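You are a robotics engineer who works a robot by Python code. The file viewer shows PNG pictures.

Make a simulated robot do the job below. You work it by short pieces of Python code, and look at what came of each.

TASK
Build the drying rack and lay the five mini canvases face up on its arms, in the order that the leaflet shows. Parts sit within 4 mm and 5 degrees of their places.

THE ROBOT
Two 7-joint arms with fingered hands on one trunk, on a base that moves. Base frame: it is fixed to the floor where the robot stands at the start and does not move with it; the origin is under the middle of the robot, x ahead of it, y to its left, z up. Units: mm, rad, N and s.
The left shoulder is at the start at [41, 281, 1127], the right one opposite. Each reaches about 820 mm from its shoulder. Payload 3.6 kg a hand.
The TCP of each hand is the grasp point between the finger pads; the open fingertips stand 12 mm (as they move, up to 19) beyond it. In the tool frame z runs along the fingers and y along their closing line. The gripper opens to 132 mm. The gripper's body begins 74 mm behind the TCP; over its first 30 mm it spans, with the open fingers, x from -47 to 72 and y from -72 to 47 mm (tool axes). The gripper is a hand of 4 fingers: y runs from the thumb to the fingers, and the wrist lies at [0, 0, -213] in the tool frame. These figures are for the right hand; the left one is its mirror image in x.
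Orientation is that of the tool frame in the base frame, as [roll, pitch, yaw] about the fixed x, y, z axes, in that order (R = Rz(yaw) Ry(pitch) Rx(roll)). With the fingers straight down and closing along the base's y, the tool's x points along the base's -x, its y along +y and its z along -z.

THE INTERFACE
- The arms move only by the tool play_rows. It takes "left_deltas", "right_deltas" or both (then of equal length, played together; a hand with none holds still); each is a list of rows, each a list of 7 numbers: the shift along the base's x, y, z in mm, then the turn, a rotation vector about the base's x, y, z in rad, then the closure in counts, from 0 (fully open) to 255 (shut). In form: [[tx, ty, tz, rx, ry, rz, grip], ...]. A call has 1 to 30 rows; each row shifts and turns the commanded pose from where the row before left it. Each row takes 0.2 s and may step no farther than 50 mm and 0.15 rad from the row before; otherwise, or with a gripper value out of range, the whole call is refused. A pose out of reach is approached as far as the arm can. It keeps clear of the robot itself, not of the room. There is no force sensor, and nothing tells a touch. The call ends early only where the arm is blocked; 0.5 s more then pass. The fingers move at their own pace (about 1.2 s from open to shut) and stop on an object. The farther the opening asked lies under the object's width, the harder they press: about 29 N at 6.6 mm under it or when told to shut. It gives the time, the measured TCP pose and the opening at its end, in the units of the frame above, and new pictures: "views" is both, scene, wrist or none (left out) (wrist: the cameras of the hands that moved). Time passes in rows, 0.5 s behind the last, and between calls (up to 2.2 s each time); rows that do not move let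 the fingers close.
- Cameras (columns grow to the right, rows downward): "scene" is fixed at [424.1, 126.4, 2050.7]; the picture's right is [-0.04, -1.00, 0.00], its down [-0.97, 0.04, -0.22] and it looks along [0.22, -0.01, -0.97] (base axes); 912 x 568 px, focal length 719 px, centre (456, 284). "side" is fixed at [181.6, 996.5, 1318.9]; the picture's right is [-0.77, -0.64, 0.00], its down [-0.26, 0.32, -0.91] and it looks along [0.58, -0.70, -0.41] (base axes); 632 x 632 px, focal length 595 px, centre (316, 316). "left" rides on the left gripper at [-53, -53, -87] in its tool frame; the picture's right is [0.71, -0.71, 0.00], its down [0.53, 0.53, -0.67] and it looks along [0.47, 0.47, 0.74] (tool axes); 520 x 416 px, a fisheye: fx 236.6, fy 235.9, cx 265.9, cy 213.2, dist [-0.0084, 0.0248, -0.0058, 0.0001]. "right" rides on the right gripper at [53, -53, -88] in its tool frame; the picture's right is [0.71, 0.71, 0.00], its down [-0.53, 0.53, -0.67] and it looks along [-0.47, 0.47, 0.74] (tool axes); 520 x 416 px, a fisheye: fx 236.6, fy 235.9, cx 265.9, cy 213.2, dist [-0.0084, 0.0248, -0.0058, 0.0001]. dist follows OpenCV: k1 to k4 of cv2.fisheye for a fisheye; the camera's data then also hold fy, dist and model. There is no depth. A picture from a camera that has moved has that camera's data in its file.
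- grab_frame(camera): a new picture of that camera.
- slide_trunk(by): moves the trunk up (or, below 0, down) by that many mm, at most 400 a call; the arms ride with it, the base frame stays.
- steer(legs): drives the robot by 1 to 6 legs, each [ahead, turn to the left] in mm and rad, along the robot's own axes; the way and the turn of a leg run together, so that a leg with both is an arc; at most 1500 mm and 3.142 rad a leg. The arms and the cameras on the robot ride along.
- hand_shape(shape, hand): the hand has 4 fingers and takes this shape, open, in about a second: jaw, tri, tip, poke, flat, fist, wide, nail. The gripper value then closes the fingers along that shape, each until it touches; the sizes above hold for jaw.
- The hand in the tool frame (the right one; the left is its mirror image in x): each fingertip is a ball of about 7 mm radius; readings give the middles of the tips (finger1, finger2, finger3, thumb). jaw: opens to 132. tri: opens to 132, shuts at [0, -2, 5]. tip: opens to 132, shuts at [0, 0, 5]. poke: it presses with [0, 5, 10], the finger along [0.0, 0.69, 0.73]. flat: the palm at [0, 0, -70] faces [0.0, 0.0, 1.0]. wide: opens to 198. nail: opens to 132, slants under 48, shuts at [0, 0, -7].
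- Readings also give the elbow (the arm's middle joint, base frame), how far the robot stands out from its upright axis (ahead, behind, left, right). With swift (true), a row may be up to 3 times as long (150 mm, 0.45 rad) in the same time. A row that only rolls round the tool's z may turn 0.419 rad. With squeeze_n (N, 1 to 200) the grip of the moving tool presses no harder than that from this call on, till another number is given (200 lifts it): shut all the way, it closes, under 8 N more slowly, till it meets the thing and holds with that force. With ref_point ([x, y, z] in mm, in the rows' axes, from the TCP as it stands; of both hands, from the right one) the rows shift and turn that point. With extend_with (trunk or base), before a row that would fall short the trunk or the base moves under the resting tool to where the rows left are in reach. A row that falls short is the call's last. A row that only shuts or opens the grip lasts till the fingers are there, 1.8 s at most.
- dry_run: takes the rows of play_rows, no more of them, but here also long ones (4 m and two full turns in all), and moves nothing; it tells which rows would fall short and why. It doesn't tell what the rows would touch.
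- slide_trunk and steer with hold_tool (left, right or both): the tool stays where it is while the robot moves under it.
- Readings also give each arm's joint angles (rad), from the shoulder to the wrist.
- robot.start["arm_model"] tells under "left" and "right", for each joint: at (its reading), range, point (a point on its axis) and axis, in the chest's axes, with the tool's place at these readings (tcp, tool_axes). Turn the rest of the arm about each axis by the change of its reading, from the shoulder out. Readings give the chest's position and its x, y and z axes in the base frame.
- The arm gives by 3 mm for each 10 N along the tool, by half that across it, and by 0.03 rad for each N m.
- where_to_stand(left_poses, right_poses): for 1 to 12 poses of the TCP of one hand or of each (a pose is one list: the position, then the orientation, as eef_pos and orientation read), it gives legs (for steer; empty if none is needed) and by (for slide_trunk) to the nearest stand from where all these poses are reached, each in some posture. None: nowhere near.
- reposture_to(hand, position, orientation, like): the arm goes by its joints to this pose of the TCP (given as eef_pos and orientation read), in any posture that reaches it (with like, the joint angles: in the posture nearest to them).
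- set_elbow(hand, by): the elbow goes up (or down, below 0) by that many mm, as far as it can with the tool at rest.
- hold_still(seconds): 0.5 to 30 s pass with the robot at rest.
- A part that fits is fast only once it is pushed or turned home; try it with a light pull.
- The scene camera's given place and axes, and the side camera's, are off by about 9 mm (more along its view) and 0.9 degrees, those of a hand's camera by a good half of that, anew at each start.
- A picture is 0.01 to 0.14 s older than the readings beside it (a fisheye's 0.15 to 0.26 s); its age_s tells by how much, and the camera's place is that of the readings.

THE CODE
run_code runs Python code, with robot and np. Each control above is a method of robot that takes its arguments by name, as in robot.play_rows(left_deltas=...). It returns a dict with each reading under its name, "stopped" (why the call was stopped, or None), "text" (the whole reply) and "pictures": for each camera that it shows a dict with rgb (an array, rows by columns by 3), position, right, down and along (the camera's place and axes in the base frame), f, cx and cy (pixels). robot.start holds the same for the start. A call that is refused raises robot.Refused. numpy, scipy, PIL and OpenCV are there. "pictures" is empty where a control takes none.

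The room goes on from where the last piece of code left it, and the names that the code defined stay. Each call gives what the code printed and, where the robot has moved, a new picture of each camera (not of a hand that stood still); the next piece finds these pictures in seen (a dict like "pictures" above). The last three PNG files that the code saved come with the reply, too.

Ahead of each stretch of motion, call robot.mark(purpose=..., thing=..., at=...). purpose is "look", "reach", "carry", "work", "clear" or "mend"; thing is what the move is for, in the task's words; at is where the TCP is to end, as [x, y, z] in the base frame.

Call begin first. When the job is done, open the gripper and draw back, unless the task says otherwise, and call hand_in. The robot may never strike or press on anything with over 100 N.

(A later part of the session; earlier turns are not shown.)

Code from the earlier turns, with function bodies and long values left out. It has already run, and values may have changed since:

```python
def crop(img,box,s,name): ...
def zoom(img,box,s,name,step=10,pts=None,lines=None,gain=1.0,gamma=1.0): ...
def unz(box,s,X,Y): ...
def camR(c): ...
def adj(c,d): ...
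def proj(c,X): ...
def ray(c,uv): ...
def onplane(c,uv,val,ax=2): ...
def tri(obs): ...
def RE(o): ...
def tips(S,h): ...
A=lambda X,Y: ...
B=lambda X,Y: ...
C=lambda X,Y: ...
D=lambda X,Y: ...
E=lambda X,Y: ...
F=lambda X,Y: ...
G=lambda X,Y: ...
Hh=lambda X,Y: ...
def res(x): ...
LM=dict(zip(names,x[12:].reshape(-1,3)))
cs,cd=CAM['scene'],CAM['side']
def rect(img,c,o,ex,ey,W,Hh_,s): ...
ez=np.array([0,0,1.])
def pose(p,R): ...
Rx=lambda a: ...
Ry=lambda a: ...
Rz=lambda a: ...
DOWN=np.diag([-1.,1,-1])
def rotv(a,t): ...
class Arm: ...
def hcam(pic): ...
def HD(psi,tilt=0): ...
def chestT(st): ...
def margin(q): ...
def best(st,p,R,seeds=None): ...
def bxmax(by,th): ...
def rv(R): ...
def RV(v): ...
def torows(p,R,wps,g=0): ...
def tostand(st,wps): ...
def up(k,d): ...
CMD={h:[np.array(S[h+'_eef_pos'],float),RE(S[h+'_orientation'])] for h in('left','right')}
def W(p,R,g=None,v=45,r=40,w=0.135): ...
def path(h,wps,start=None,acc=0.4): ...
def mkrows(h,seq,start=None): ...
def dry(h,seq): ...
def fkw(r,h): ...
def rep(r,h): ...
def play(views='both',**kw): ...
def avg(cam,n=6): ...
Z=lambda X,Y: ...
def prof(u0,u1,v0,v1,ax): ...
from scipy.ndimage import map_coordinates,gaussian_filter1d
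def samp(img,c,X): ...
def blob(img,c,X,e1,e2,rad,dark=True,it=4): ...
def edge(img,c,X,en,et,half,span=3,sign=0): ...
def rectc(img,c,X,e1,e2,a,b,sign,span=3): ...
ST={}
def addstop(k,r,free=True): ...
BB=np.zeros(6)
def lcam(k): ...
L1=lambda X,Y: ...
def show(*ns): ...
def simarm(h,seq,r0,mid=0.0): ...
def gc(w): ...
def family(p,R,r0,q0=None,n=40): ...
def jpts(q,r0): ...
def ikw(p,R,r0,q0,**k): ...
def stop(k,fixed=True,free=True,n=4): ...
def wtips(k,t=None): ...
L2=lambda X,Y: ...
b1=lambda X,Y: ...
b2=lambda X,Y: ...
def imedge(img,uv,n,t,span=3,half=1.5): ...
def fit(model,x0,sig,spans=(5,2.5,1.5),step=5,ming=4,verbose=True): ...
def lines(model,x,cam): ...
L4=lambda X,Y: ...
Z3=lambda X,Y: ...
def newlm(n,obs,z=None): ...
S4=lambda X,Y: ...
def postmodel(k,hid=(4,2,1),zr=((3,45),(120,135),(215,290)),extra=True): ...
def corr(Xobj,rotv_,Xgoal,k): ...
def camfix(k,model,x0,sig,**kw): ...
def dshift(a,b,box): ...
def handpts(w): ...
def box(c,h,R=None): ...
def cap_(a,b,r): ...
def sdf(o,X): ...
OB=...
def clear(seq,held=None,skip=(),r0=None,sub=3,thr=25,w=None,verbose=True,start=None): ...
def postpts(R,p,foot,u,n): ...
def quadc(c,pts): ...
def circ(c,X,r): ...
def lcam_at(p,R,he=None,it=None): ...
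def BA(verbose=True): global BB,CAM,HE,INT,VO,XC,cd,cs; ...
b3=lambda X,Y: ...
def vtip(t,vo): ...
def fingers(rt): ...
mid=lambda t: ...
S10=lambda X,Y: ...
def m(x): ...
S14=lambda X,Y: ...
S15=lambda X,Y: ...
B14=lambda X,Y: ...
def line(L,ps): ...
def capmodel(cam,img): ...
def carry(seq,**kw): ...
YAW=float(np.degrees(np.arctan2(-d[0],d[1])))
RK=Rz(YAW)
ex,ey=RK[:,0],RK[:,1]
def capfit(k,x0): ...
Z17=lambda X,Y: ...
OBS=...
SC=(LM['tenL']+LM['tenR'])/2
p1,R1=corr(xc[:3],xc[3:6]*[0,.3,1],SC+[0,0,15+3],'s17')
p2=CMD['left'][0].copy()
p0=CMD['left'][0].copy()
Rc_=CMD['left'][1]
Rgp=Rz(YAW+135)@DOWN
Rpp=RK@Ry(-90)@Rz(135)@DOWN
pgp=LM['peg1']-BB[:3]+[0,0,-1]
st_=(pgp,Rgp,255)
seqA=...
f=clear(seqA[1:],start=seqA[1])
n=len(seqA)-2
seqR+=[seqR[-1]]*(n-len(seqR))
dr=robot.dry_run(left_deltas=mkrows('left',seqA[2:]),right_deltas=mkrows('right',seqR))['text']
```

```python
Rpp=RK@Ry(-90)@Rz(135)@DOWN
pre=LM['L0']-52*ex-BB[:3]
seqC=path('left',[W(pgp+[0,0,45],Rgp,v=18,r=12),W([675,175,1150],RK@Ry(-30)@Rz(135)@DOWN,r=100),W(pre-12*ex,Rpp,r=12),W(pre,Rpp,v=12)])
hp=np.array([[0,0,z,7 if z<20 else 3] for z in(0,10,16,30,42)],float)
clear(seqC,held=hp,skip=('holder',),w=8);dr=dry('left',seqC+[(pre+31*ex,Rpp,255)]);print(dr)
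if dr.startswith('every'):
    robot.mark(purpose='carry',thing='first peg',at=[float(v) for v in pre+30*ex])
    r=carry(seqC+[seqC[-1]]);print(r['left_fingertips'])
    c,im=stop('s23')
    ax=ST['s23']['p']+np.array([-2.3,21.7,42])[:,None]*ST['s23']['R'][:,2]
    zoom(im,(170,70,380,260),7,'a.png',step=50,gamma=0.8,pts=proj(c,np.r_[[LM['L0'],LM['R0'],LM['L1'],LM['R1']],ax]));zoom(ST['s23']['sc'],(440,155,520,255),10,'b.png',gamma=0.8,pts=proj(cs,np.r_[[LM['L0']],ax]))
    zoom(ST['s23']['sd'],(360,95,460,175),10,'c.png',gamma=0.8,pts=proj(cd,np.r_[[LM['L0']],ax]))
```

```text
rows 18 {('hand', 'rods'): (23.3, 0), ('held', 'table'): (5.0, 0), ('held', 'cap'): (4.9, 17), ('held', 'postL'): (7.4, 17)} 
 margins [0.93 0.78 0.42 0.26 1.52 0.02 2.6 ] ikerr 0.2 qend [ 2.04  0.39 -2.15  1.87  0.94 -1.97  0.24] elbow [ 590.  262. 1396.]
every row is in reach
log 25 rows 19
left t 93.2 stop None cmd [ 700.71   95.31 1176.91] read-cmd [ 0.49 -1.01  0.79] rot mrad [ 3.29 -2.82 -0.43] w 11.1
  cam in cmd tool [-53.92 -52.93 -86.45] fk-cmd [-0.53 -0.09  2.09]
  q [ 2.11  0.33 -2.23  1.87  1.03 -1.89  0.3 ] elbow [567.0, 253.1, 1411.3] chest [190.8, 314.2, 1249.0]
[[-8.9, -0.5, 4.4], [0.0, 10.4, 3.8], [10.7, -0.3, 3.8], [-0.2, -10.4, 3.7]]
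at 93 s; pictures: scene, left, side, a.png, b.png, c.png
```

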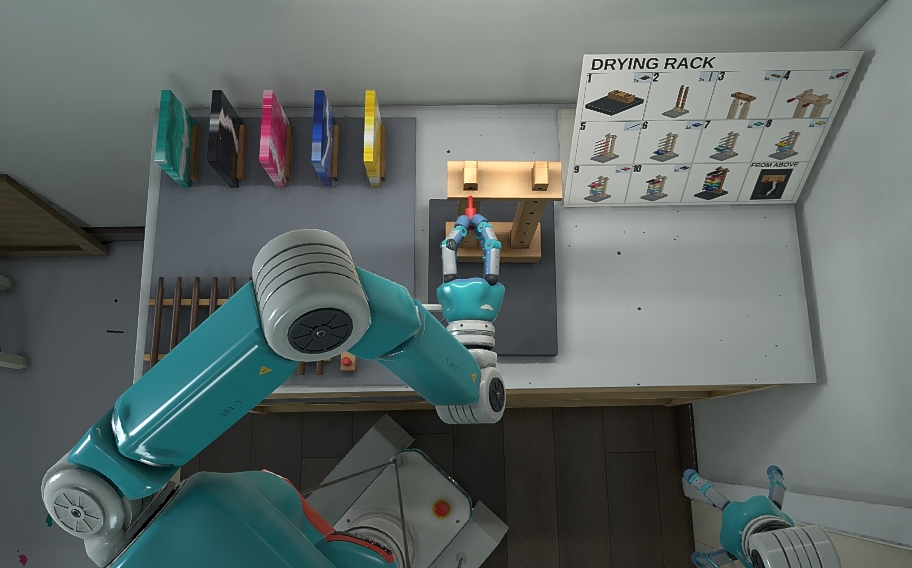

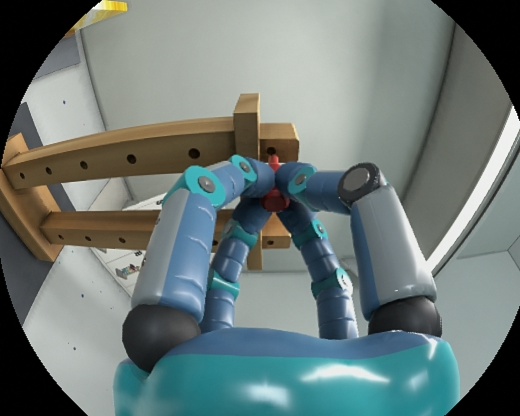

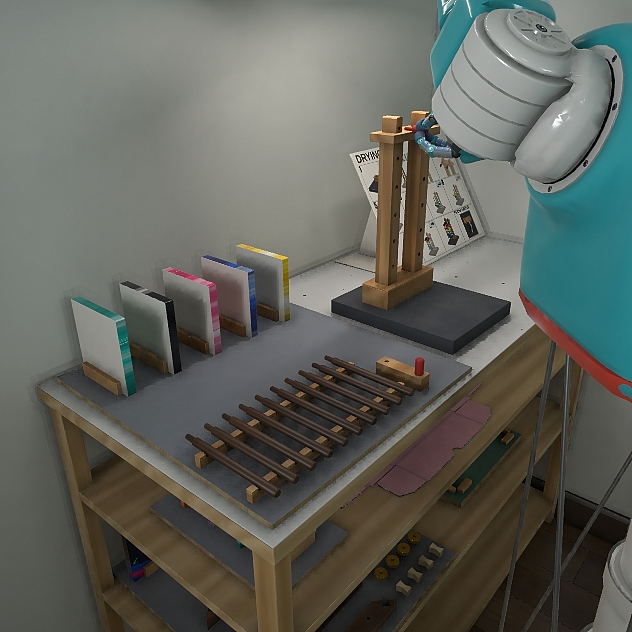

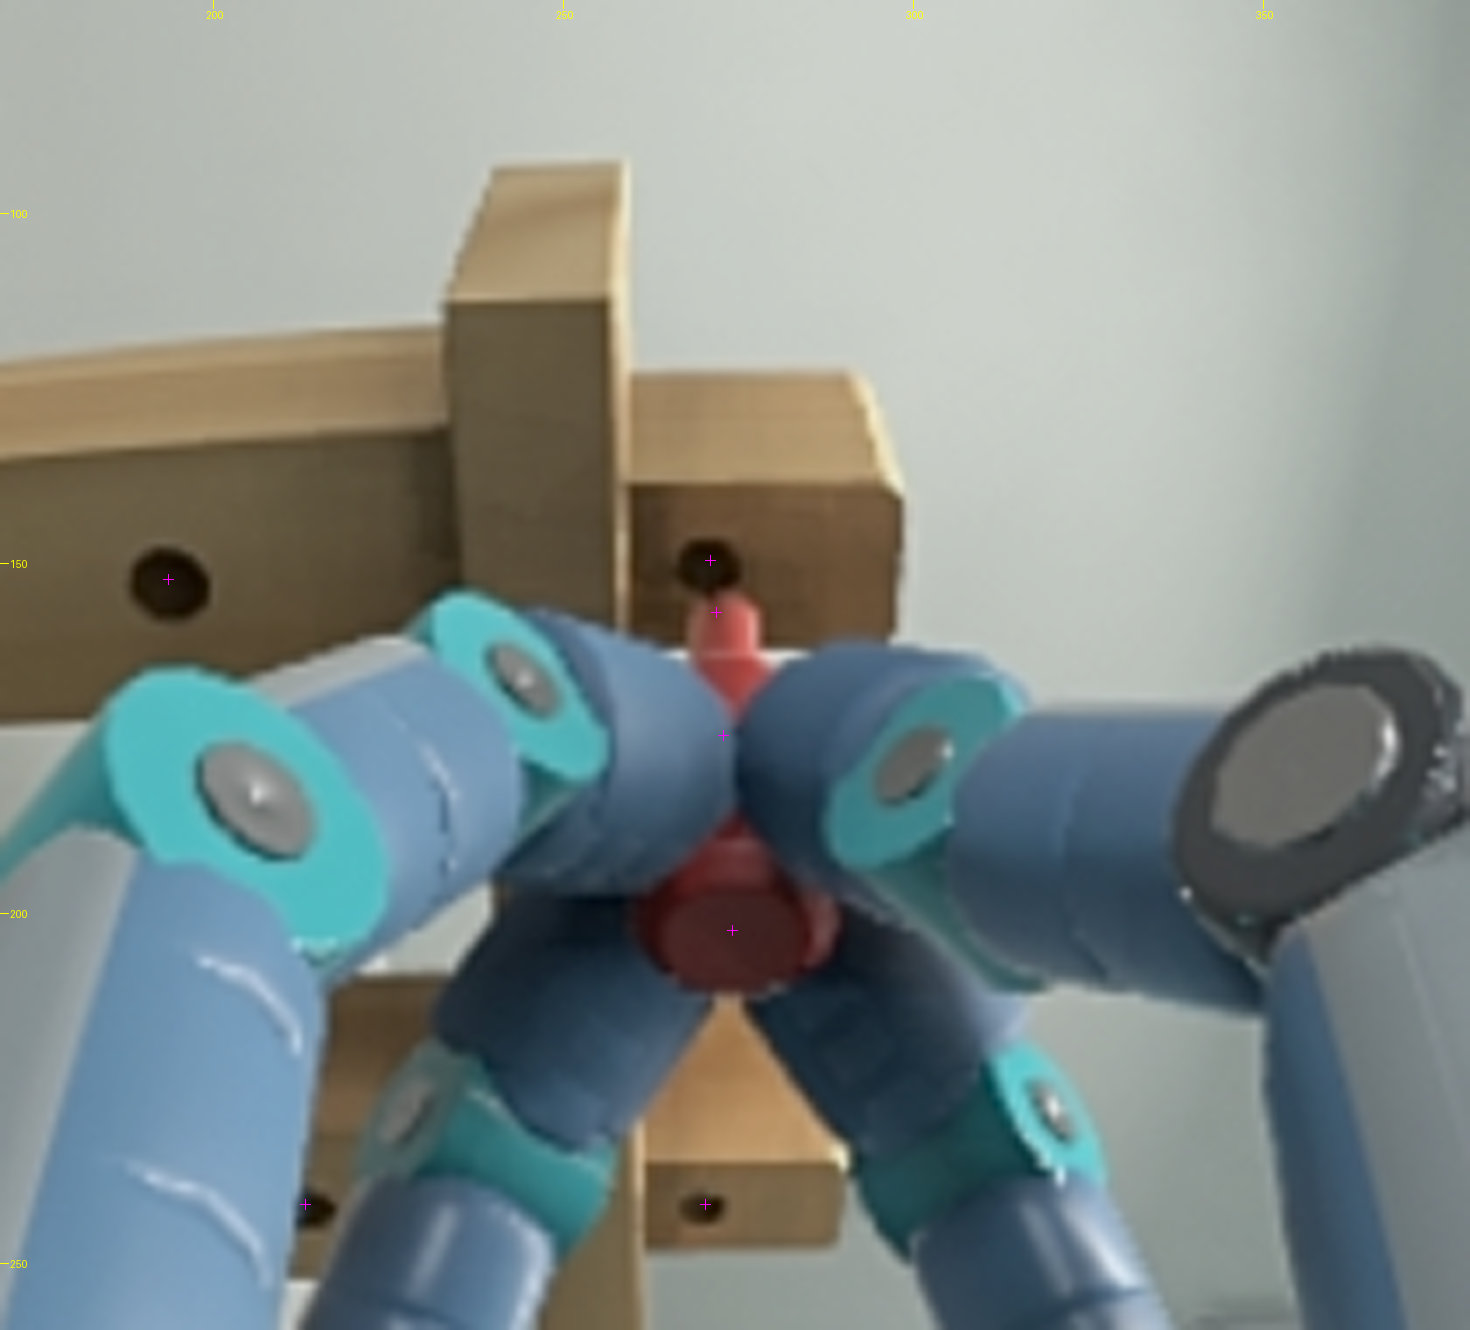

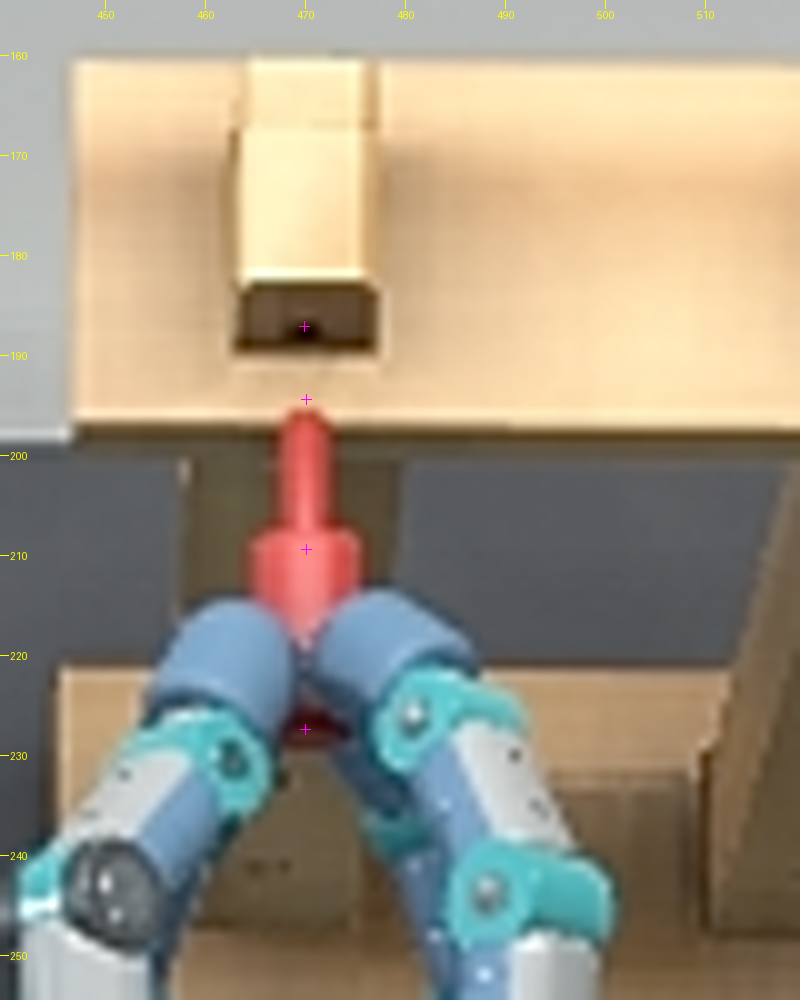

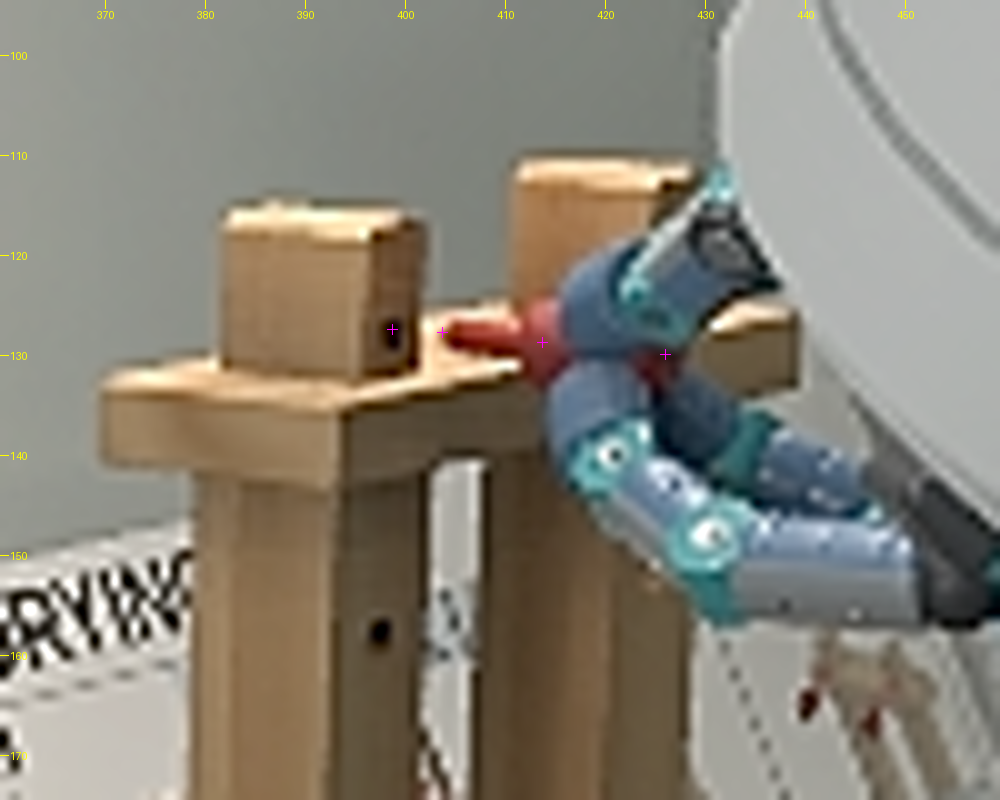

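```python
for k,rad in dict(L1=7,L2=7,L3=7,L4=7.5,L5=8,R3=8,R4=9,R5=9,R0=5.5).items():
    uv=blob(im,c,LM[k],ey,ez,rad);print(k,uv-proj(c,LM[k]));OBS.append(('s23',k,uv,.25 if k[0]=='L' else .35))
Z23=lambda X,Y:unz((170,70),7,X,Y)
OBS+=[('s23','L0',Z23(709,567),.25),('s23','spot3',blob(im,c,LM['spot3'],ex,ey,14),.4),('s23','spot1',blob(im,c,LM['spot1'],ex,ey,16),.4)]
BA();show('L0','R0','L1','R1','L5','R5');c=lcam('s23')
def cylsegs(cam,img,A_,B_,rad,sg,sides=(-1,1)):
    u=(B_-A_)/np.linalg.norm(B_-A_);d=cam['p']-A_;d=d-u*(d@u);D=np.linalg.norm(d);d/=D;n=np.cross(u,d)
    s=rad/D;return [(cam,img,A_+rad*(s*d+k*np.sqrt(1-s*s)*n),B_+rad*(s*d+k*np.sqrt(1-s*s)*n),sg) for k in sides]
def pegfit(k,headuv=None,side=True):
    c=lcam(k);im=ST[k]['img'];p,R=ST[k]['p'],ST[k]['R']
    def m(x):
        u=RV([0,x[3],x[4]])@ex;T=lambda s:x[:3]+u*s   # origin at the shoulder, u toward the tip
        sg=cylsegs(c,im,T(9.5),T(13.5),3,.25)+cylsegs(cs,ST[k]['sc'],T(3),T(13),3,.3)+cylsegs(cs,ST[k]['sc'],T(-6),T(-2),7,.3)
        if side: sg+=cylsegs(cd,ST[k]['sd'],T(5),T(13),3,.5)
        sg.append((cs,ST[k]['sc'],T(0)+4.2*ey+2*ez,T(0)+6*ey+2*ez,.5));sg.append((cs,ST[k]['sc'],T(0)-4.2*ey+2*ez,T(0)-6*ey+2*ez,.5))
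        return sg,([(c,T(-25),headuv,.4)] if headuv is not None else [])
    x=fit(m,np.r_[p+23*R[:,2],0,0],[1.5,1,1,.03,.03],spans=(2.5,1.5),step=2,ming=3);pegfit.m=m
    return x
xq=pegfit('s23',Z23(735,937));u=RV([0,xq[3],xq[4]])@ex;tip=xq[:3]+16*u
print('tip-hole',(tip-LM['L0'])@RK,'tilt',1000*xq[3:],'shoulder in tool',(xq[:3]-ST['s23']['p'])@ST['s23']['R'])
```

```text
L1 [0.25 1.01]
L2 [0.22 0.85]
L3 [0.06 0.63]
L4 [-0.09  0.51]
L5 [-0.27  0.47]
R3 [0.19 0.61]
R4 [-0.07  0.47]
R5 [-0.23  0.41]
R0 [-0.52  0.76]
cost 103.1 n 451 HE [0.75 6.28 0.08] [1.96 0.   5.2 ] sd [0.31 0.34 0.37] BB [ 0.46 -0.51  0.25] [ 0.66 -0.01  0.11] VO [ 1.98 -1.47] 
INT/sig [ 0.14 -0.14 -0.05  0.03 -0.24  0.19  0.13  0.01] sd [0.17 0.29 0.27 0.22 0.25 0.35 0.73 0.69]
  out side R1 [-0.33  0.92]
  s8 fit-read [-0.44  0.36  1.81] fit-cmd 
  s9 fit-read [-0.59 -0.62 -0.61] fit-cmd [ 0.66 -0.59  0.28]
  s10 fit-read [-0.24 -0.61  0.69] fit-cmd [ 0.38 -0.36  0.21]
  s15 fit-read [-0.27 -0.3  -0.5 ] fit-cmd [ 0.31 -1.45  0.98]
  s17 fit-read [-0.34  1.38 -0.08] fit-cmd [ 0.49 -0.74  0.25]
  s23 fit-read [ 0.13  0.73 -0.4 ] fit-cmd [ 0.62 -0.27  0.4 ]
L0 [ 753.14   92.64 1177.03] +- [0.34 0.38 0.36]
R0 [ 749.66    2.67 1176.96] +- [0.37 0.42 0.4 ]
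L1 [ 753.1    92.64 1125.27] +- [0.31 0.35 0.35]
R1 [ 749.63    2.63 1125.16] +- [0.34 0.38 0.38]
L5 [752.97  92.64 925.26] +- [0.36 0.36 0.35]
R5 [749.53   2.51 925.17] +- [0.39 0.39 0.38]
seg res -0.4/0.0 0.6/0.6 -0.2/0.1 0.4/0.1 -0.4/0.0 0.1/0.0 0.5/0.0 1.0/0.3 0.2/0.0 0.2/0.0
pt res [[0.0, 0.0]]
x [ 724.38   93.63 1177.71   -0.01    0.01] 
sd [0.32 0.18 0.1  0.01 0.01]
tip-hole [-12.78   0.11   0.84] tilt [-9.69 13.8 ] shoulder in tool [ 0.62  0.13 23.08]
at 93 s; pictures: none, as the robot has not moved
```

```python
p1,R1=corr(tip,np.r_[0,xq[3:]]*0.5,LM['L0']-3*ex,'s23')
seq=path('left',[W(p1,R1,v=6,r=1),W(p1+8*ex,R1,v=4)],acc=.6)
r=carry(seq+[seq[-1]]);c,im=stop('s24',free=False,n=2)
print((np.array(r['left_eef_pos'])-CMD['left'][0])@RK,'rack shift',dshift(ST['s23']['sc'],ST['s24']['sc'],(520,150,570,205)))
zoom(im,(220,120,330,230),8,'a.png',step=50,gamma=0.8);zoom(ST['s24']['sc'],(440,155,520,255),8,'b.png',gamma=0.8)
```

```text
log 26 rows 6
left t 94.9 stop None cmd [ 718.49   94.79 1176.26] read-cmd [ 1.11 -0.59  0.64] rot mrad [ 4.76  4.32 -2.54] w 11.1
  cam in cmd tool [-53.16 -54.63 -86.11] fk-cmd [-0.35  0.21  1.85]
  q [ 2.11  0.36 -2.26  1.86  0.99 -1.84  0.28] elbow [575.5, 258.2, 1415.6] chest [190.7, 314.3, 1249.0]
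[ 1.14 -0.54  0.64] rack shift [-0.06 -0.42]
at 95 s; pictures: scene, left, side, a.png, b.png
```

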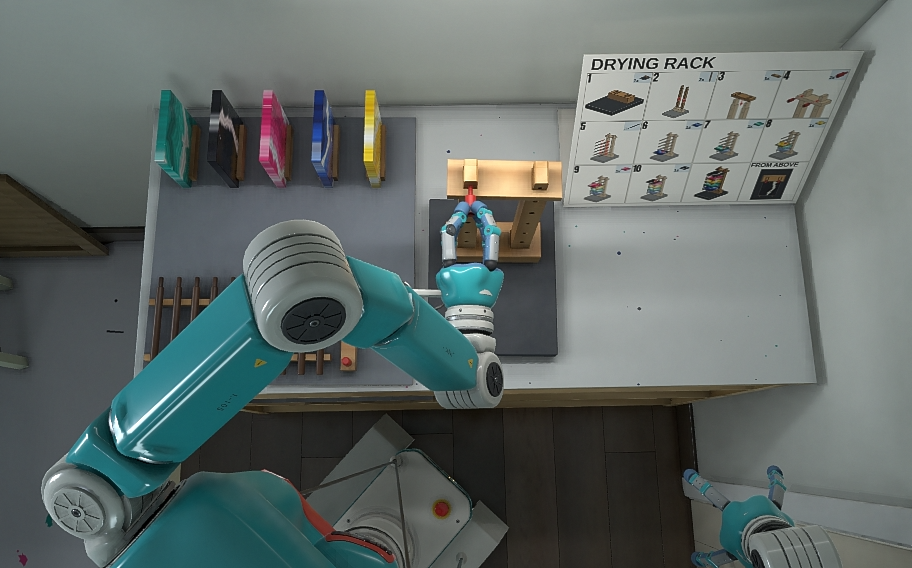

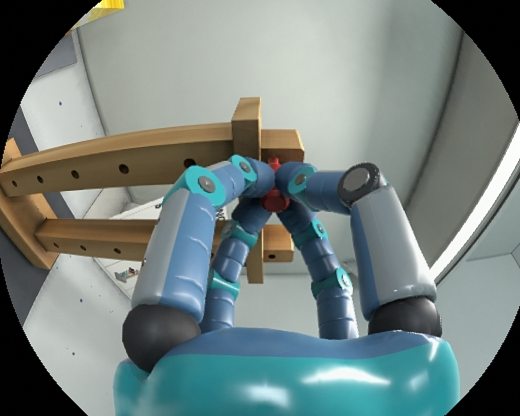

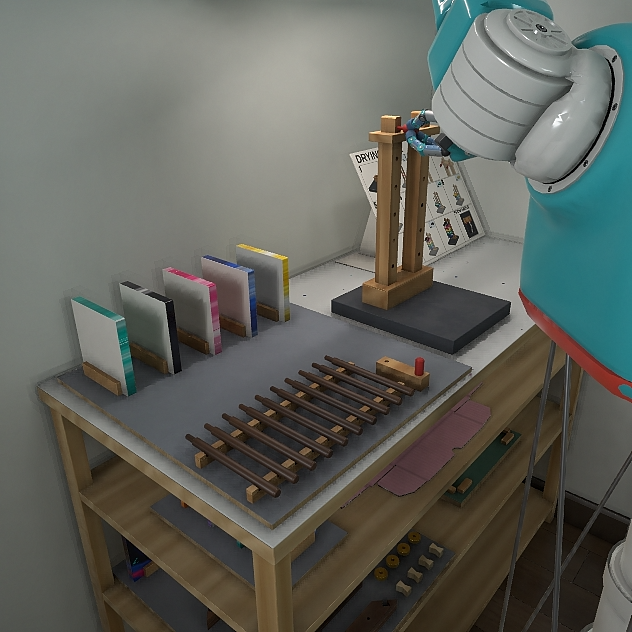

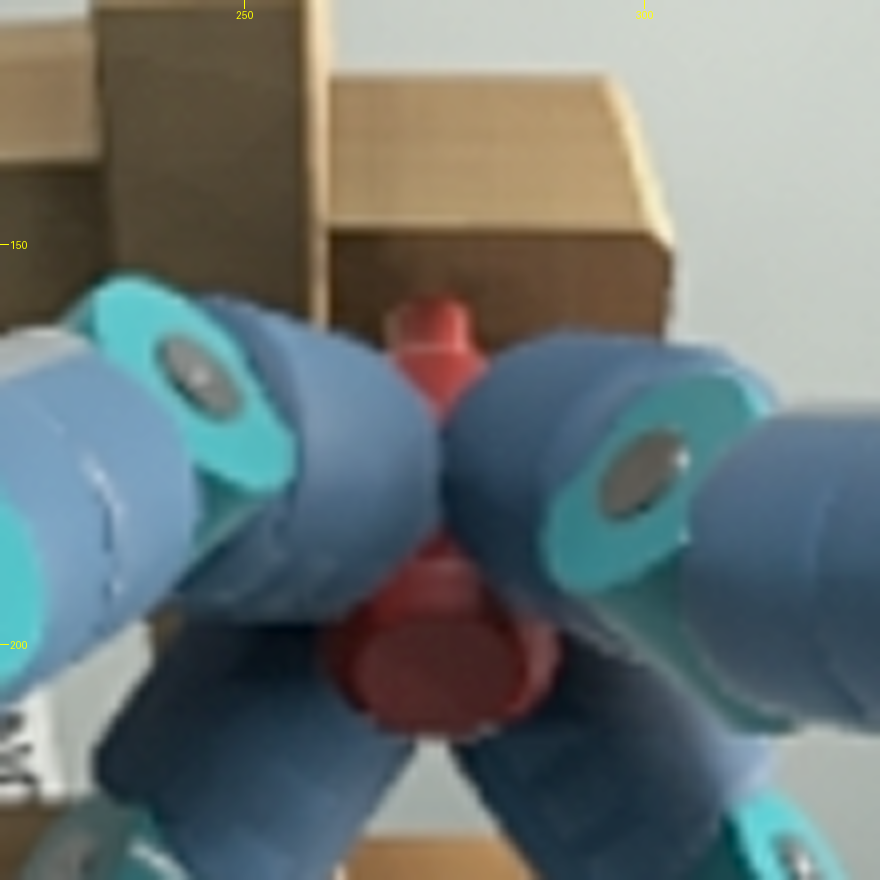

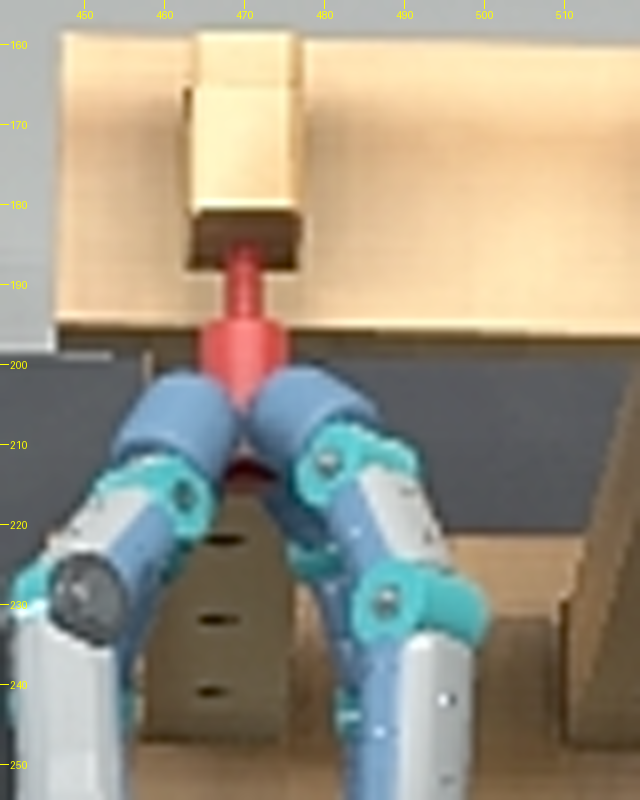

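```python
def rackshift(k,ref='s23'):
    a,b=ST[ref]['sc'],ST[k]['sc']
    print('shift px: left top',dshift(a,b,(442,152,485,172)),'right top',dshift(a,b,(525,152,566,172)),'slab',dshift(a,b,(530,335,570,365)),dshift(a,b,(535,205,560,265)))
rackshift('s24')
p1=CMD['left'][0].copy()
seq=path('left',[W(p1+14*ex,R1,v=4)],acc=.6)
r=carry(seq+[seq[-1]]);c,im=stop('s25',free=False,n=2)
print((np.array(r['left_eef_pos'])-CMD['left'][0])@RK);rackshift('s25')
zoom(im,(220,120,330,230),8,'a.png',step=50,gamma=0.8);zoom(ST['s25']['sc'],(440,150,520,230),10,'b.png',gamma=0.8);zoom(ST['s25']['sd'],(360,95,460,175),10,'c.png',gamma=0.8)
```

```text
shift px: left top [ 0.05 -1.71] right top [-0.02 -0.29] slab [-0.03 -0.1 ] [-0.01 -0.02]
log 27 rows 6
left t 96.6 stop None cmd [ 732.48   94.25 1176.26] read-cmd [-3.08 -0.85 -0.06] rot mrad [ 3.65  1.52 -1.72] w 11.1
  cam in cmd tool [-52.18 -52.22 -88.99] fk-cmd [-2.62  0.86  2.43]
  q [ 2.1   0.38 -2.28  1.84  0.96 -1.82  0.26] elbow [583.2, 260.5, 1412.3] chest [189.6, 315.3, 1249.1]
[-3.04 -0.97 -0.06]
shift px: left top [ 0.23 -4.61] right top [ 0.1  -1.83] slab [-0.01 -0.18] [-0.01 -0.07]
at 97 s; pictures: scene, left, side, a.png, b.png, c.png
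```

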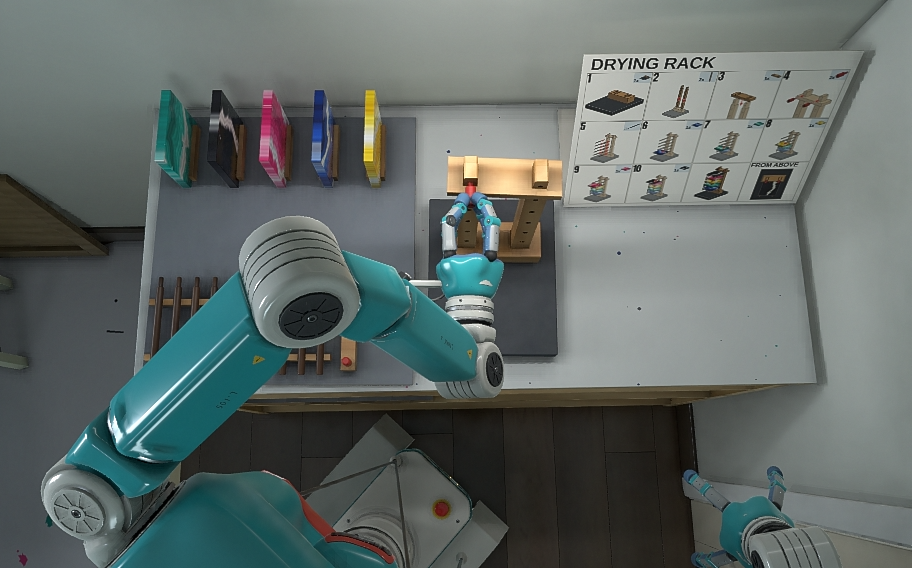

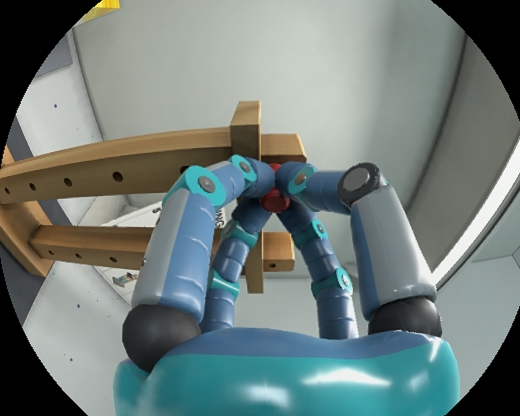

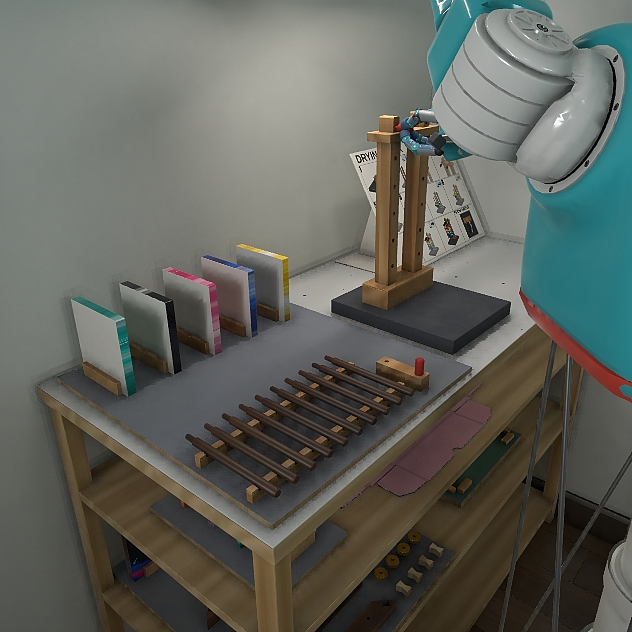

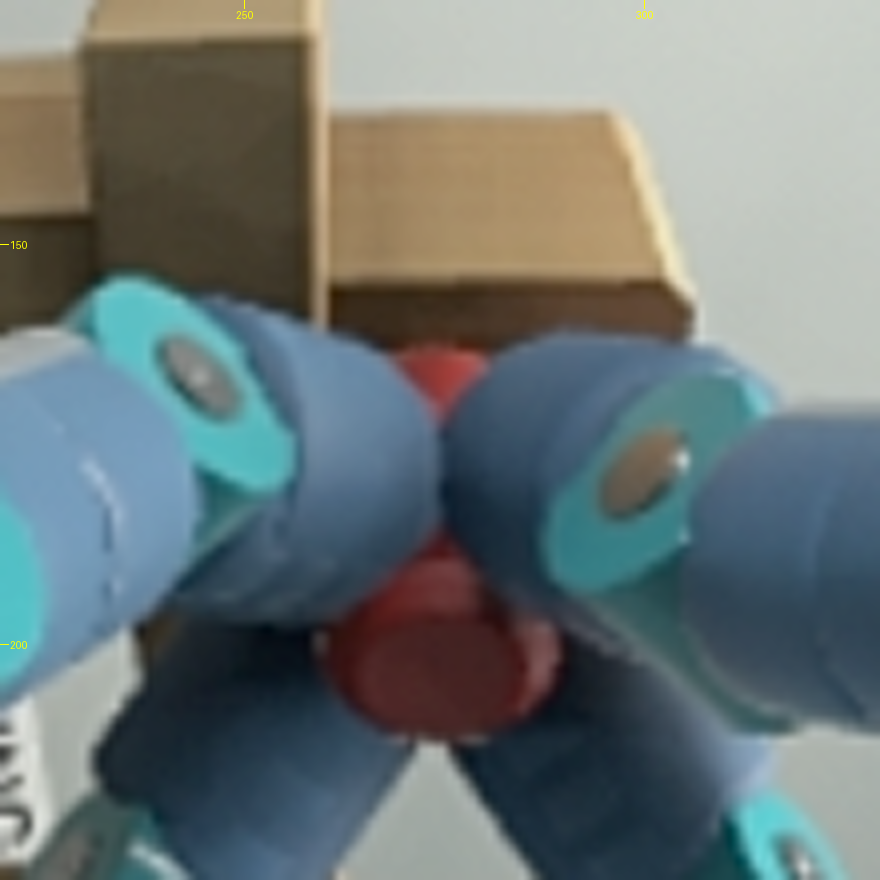

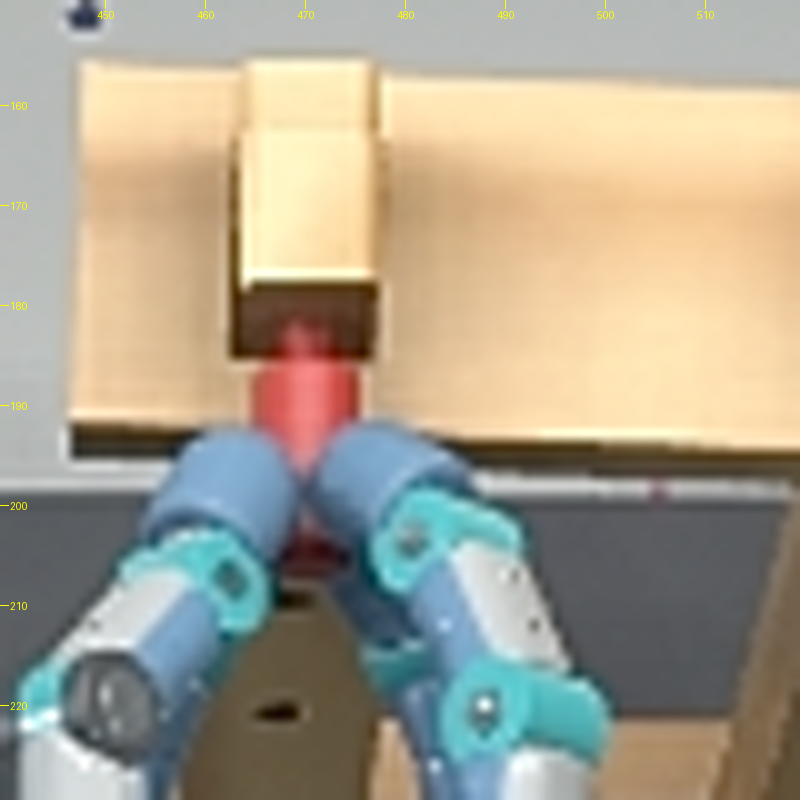

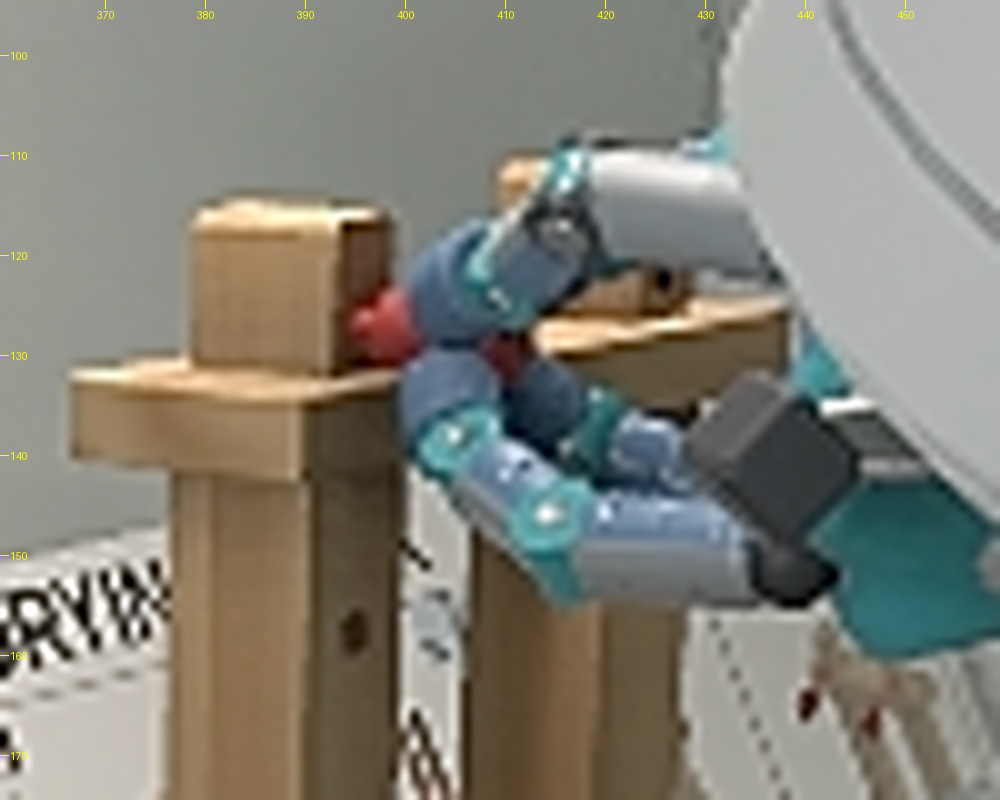

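```python
def peggap(k,hole):
    # gap between peg shoulder and tenon face along the peg, from the scene camera's column profiles
    im=ST[k]['sc'].astype(float);u=proj(cs,LM[hole])[0]
    red=(im[...,0]-im[...,1])
    v=np.arange(170,205,.1);pr=np.mean([map_coordinates(red,[v,np.full_like(v,u+d)],order=1) for d in(-4,4)],0)
    vs=v[np.argmax(pr>0.5*(pr.max()+np.median(pr[:60])))]
    g=map_coordinates(im.mean(2),[v,np.full_like(v,u)],order=1);vt=v[np.argmin(np.gradient(gaussian_filter1d(g,5))[:150])]
    return vt,vs
p1=CMD['left'][0].copy()
seq=path('left',[W(p1+7*ex,R1,v=3)],acc=.6)
r=carry(seq+[seq[-1]]);c,im=stop('s26',free=False,n=2)
print((np.array(r['left_eef_pos'])-CMD['left'][0])@RK);rackshift('s26')
print('side slab front corner',dshift(ST['s23']['sd'],ST['s26']['sd'],(435,330,475,360)),dshift(ST['s23']['sd'],ST['s25']['sd'],(435,330,475,360)))
zoom(ST['s26']['sc'],(440,150,520,230),10,'b.png',gamma=0.8);zoom(ST['s26']['sd'],(360,95,460,175),10,'c.png',gamma=0.8)
```

```text
log 28 rows 5
left t 98.1 stop None cmd [ 739.47   93.99 1176.26] read-cmd [-3.57  0.31  1.34] rot mrad [ 2.65  1.56 -2.72] w 11.1
  cam in cmd tool [-53.02 -54.74 -90.9 ] fk-cmd [-5.18 -0.46  3.54]
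  q [ 2.1   0.39 -2.29  1.84  0.95 -1.8   0.26] elbow [581.3, 266.6, 1411.5] chest [188.8, 313.8, 1249.8]
[-3.58  0.18  1.34]
shift px: left top [ 0.22 -4.74] right top [-0.06 -1.78] slab [ 0.03 -0.21] [-0.03 -0.11]
side slab front corner [-0.03 -0.02] [-0.05 -0.03]
at 98 s; pictures: scene, left, side, b.png, c.png
```

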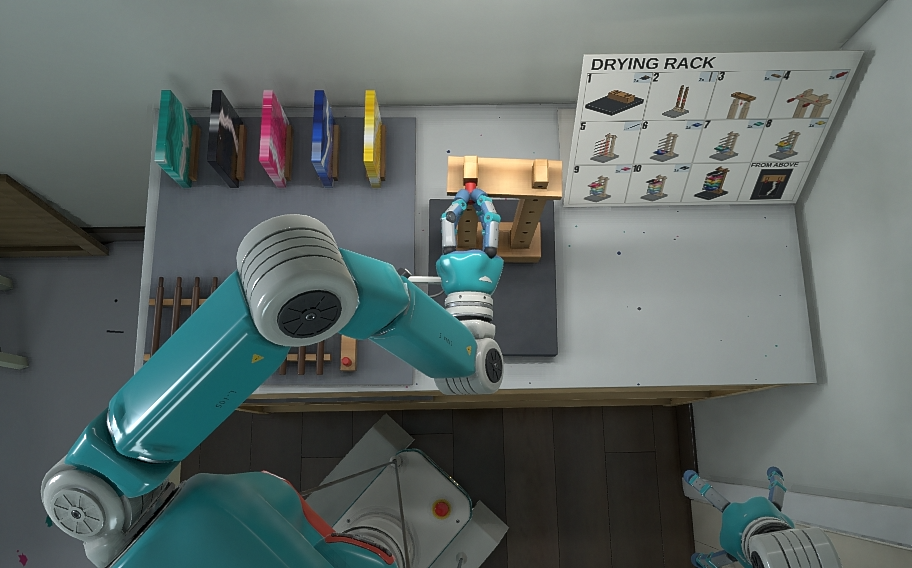

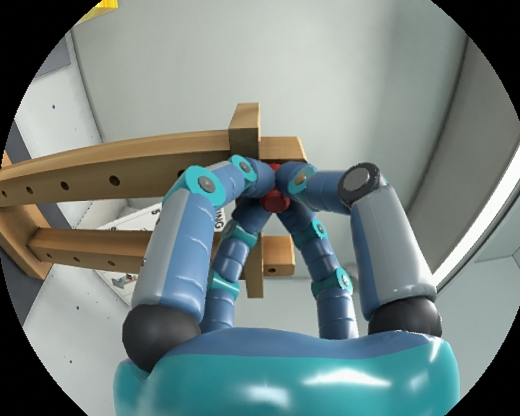

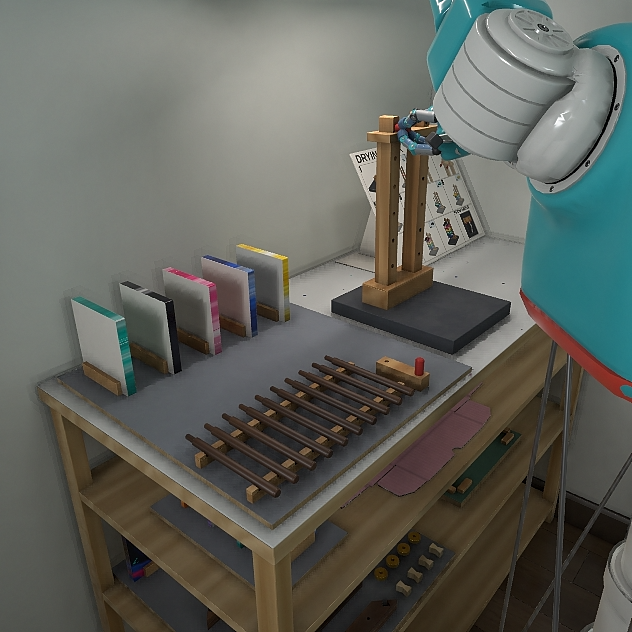

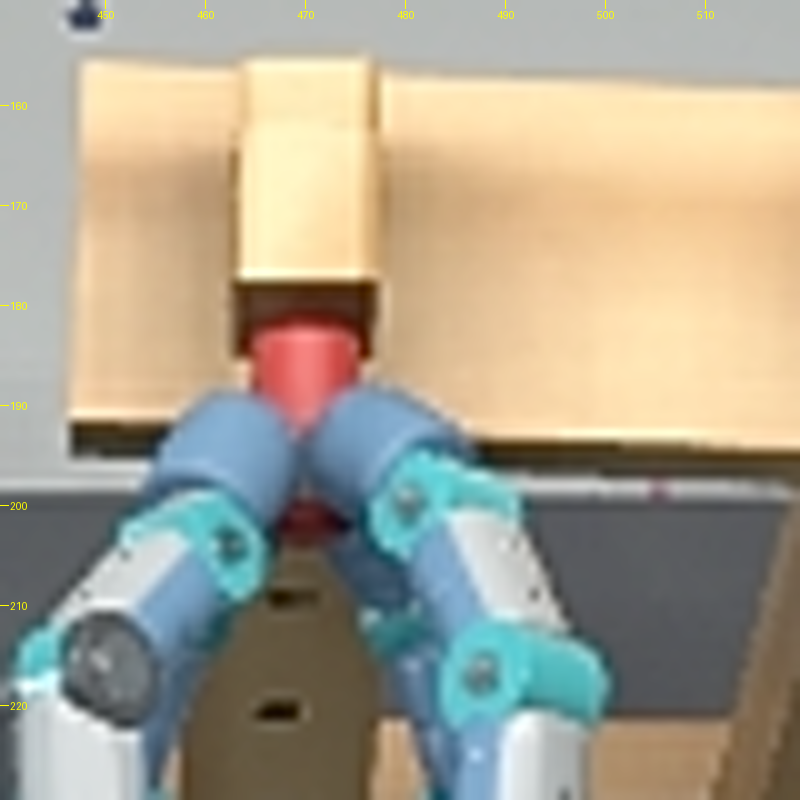

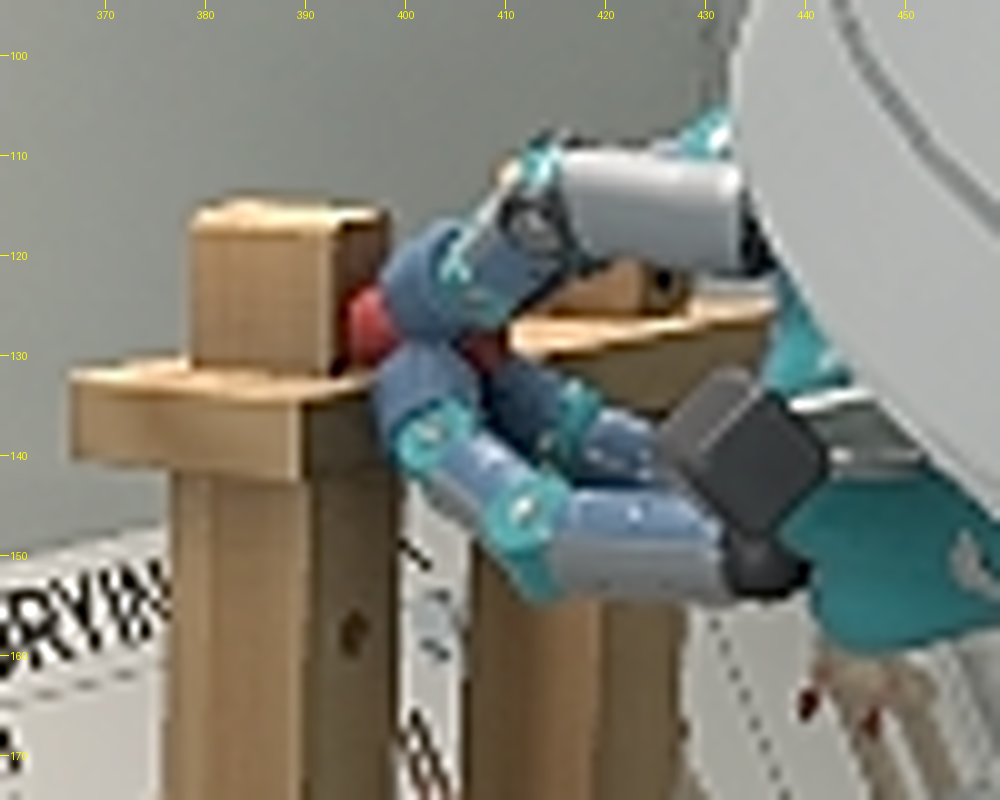

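```python
robot.mark(purpose='work',thing='first peg',at=[float(v) for v in CMD['left'][0]-10*ex])
p1=CMD['left'][0].copy()
r=carry([(p1+1.5*ex,R1,255),(p1+3*ex,R1,255),(p1+3*ex,R1,255)]);c,im=stop('s27',free=False,n=2)
rackshift('s27');zoom(ST['s27']['sc'],(440,150,520,230),10,'a.png',gamma=0.8)
pn=LM['L0']-23.1*ex;pn=p1+ex*((pn-BB[:3]-p1)@ex)   # where the hand is when the post stands straight
print((pn-p1)@ex)
seq=path('left',[W(pn-3*ex,R1,v=5)],acc=.6)
r=carry(seq+[seq[-1]]);c,im=stop('s28',free=False,n=2)
rackshift('s28');zoom(ST['s28']['sc'],(440,150,520,230),10,'b.png',gamma=0.8)
```

```text
log 29 rows 3
left t 99.2 stop None cmd [ 742.47   93.87 1176.26] read-cmd [-6.07  0.73  1.04] rot mrad [ 3.62  0.81 -3.01] w 11.2
  cam in cmd tool [-52.88 -52.9  -91.33] fk-cmd [-6.56 -1.14  2.84]
  q [ 2.09  0.39 -2.29  1.83  0.95 -1.8   0.25] elbow [582.1, 265.9, 1414.1] chest [188.5, 313.9, 1249.8]
shift px: left top [ 0.51 -4.86] right top [ 0.27 -1.56] slab [-0.01 -0.18] [-0.01 -0.04]
-9.869112410867274
log 30 rows 5
left t 100.7 stop None cmd [ 726.61   94.48 1176.26] read-cmd [-0.21 -1.08 -0.26] rot mrad [2.62 0.86 0.99] w 11.2
  cam in cmd tool [-52.36 -53.4  -86.97] fk-cmd [ 0.09 -1.11  2.26]
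  q [ 2.1   0.37 -2.27  1.84  0.97 -1.83  0.26] elbow [580.2, 263.9, 1413.6] chest [191.0, 313.8, 1249.0]
shift px: left top [0.17 2.37] right top [0.25 0.21] slab [-0.02 -0.18] [0.01 0.05]
at 101 s; pictures: scene, left, side, a.png, b.png
```

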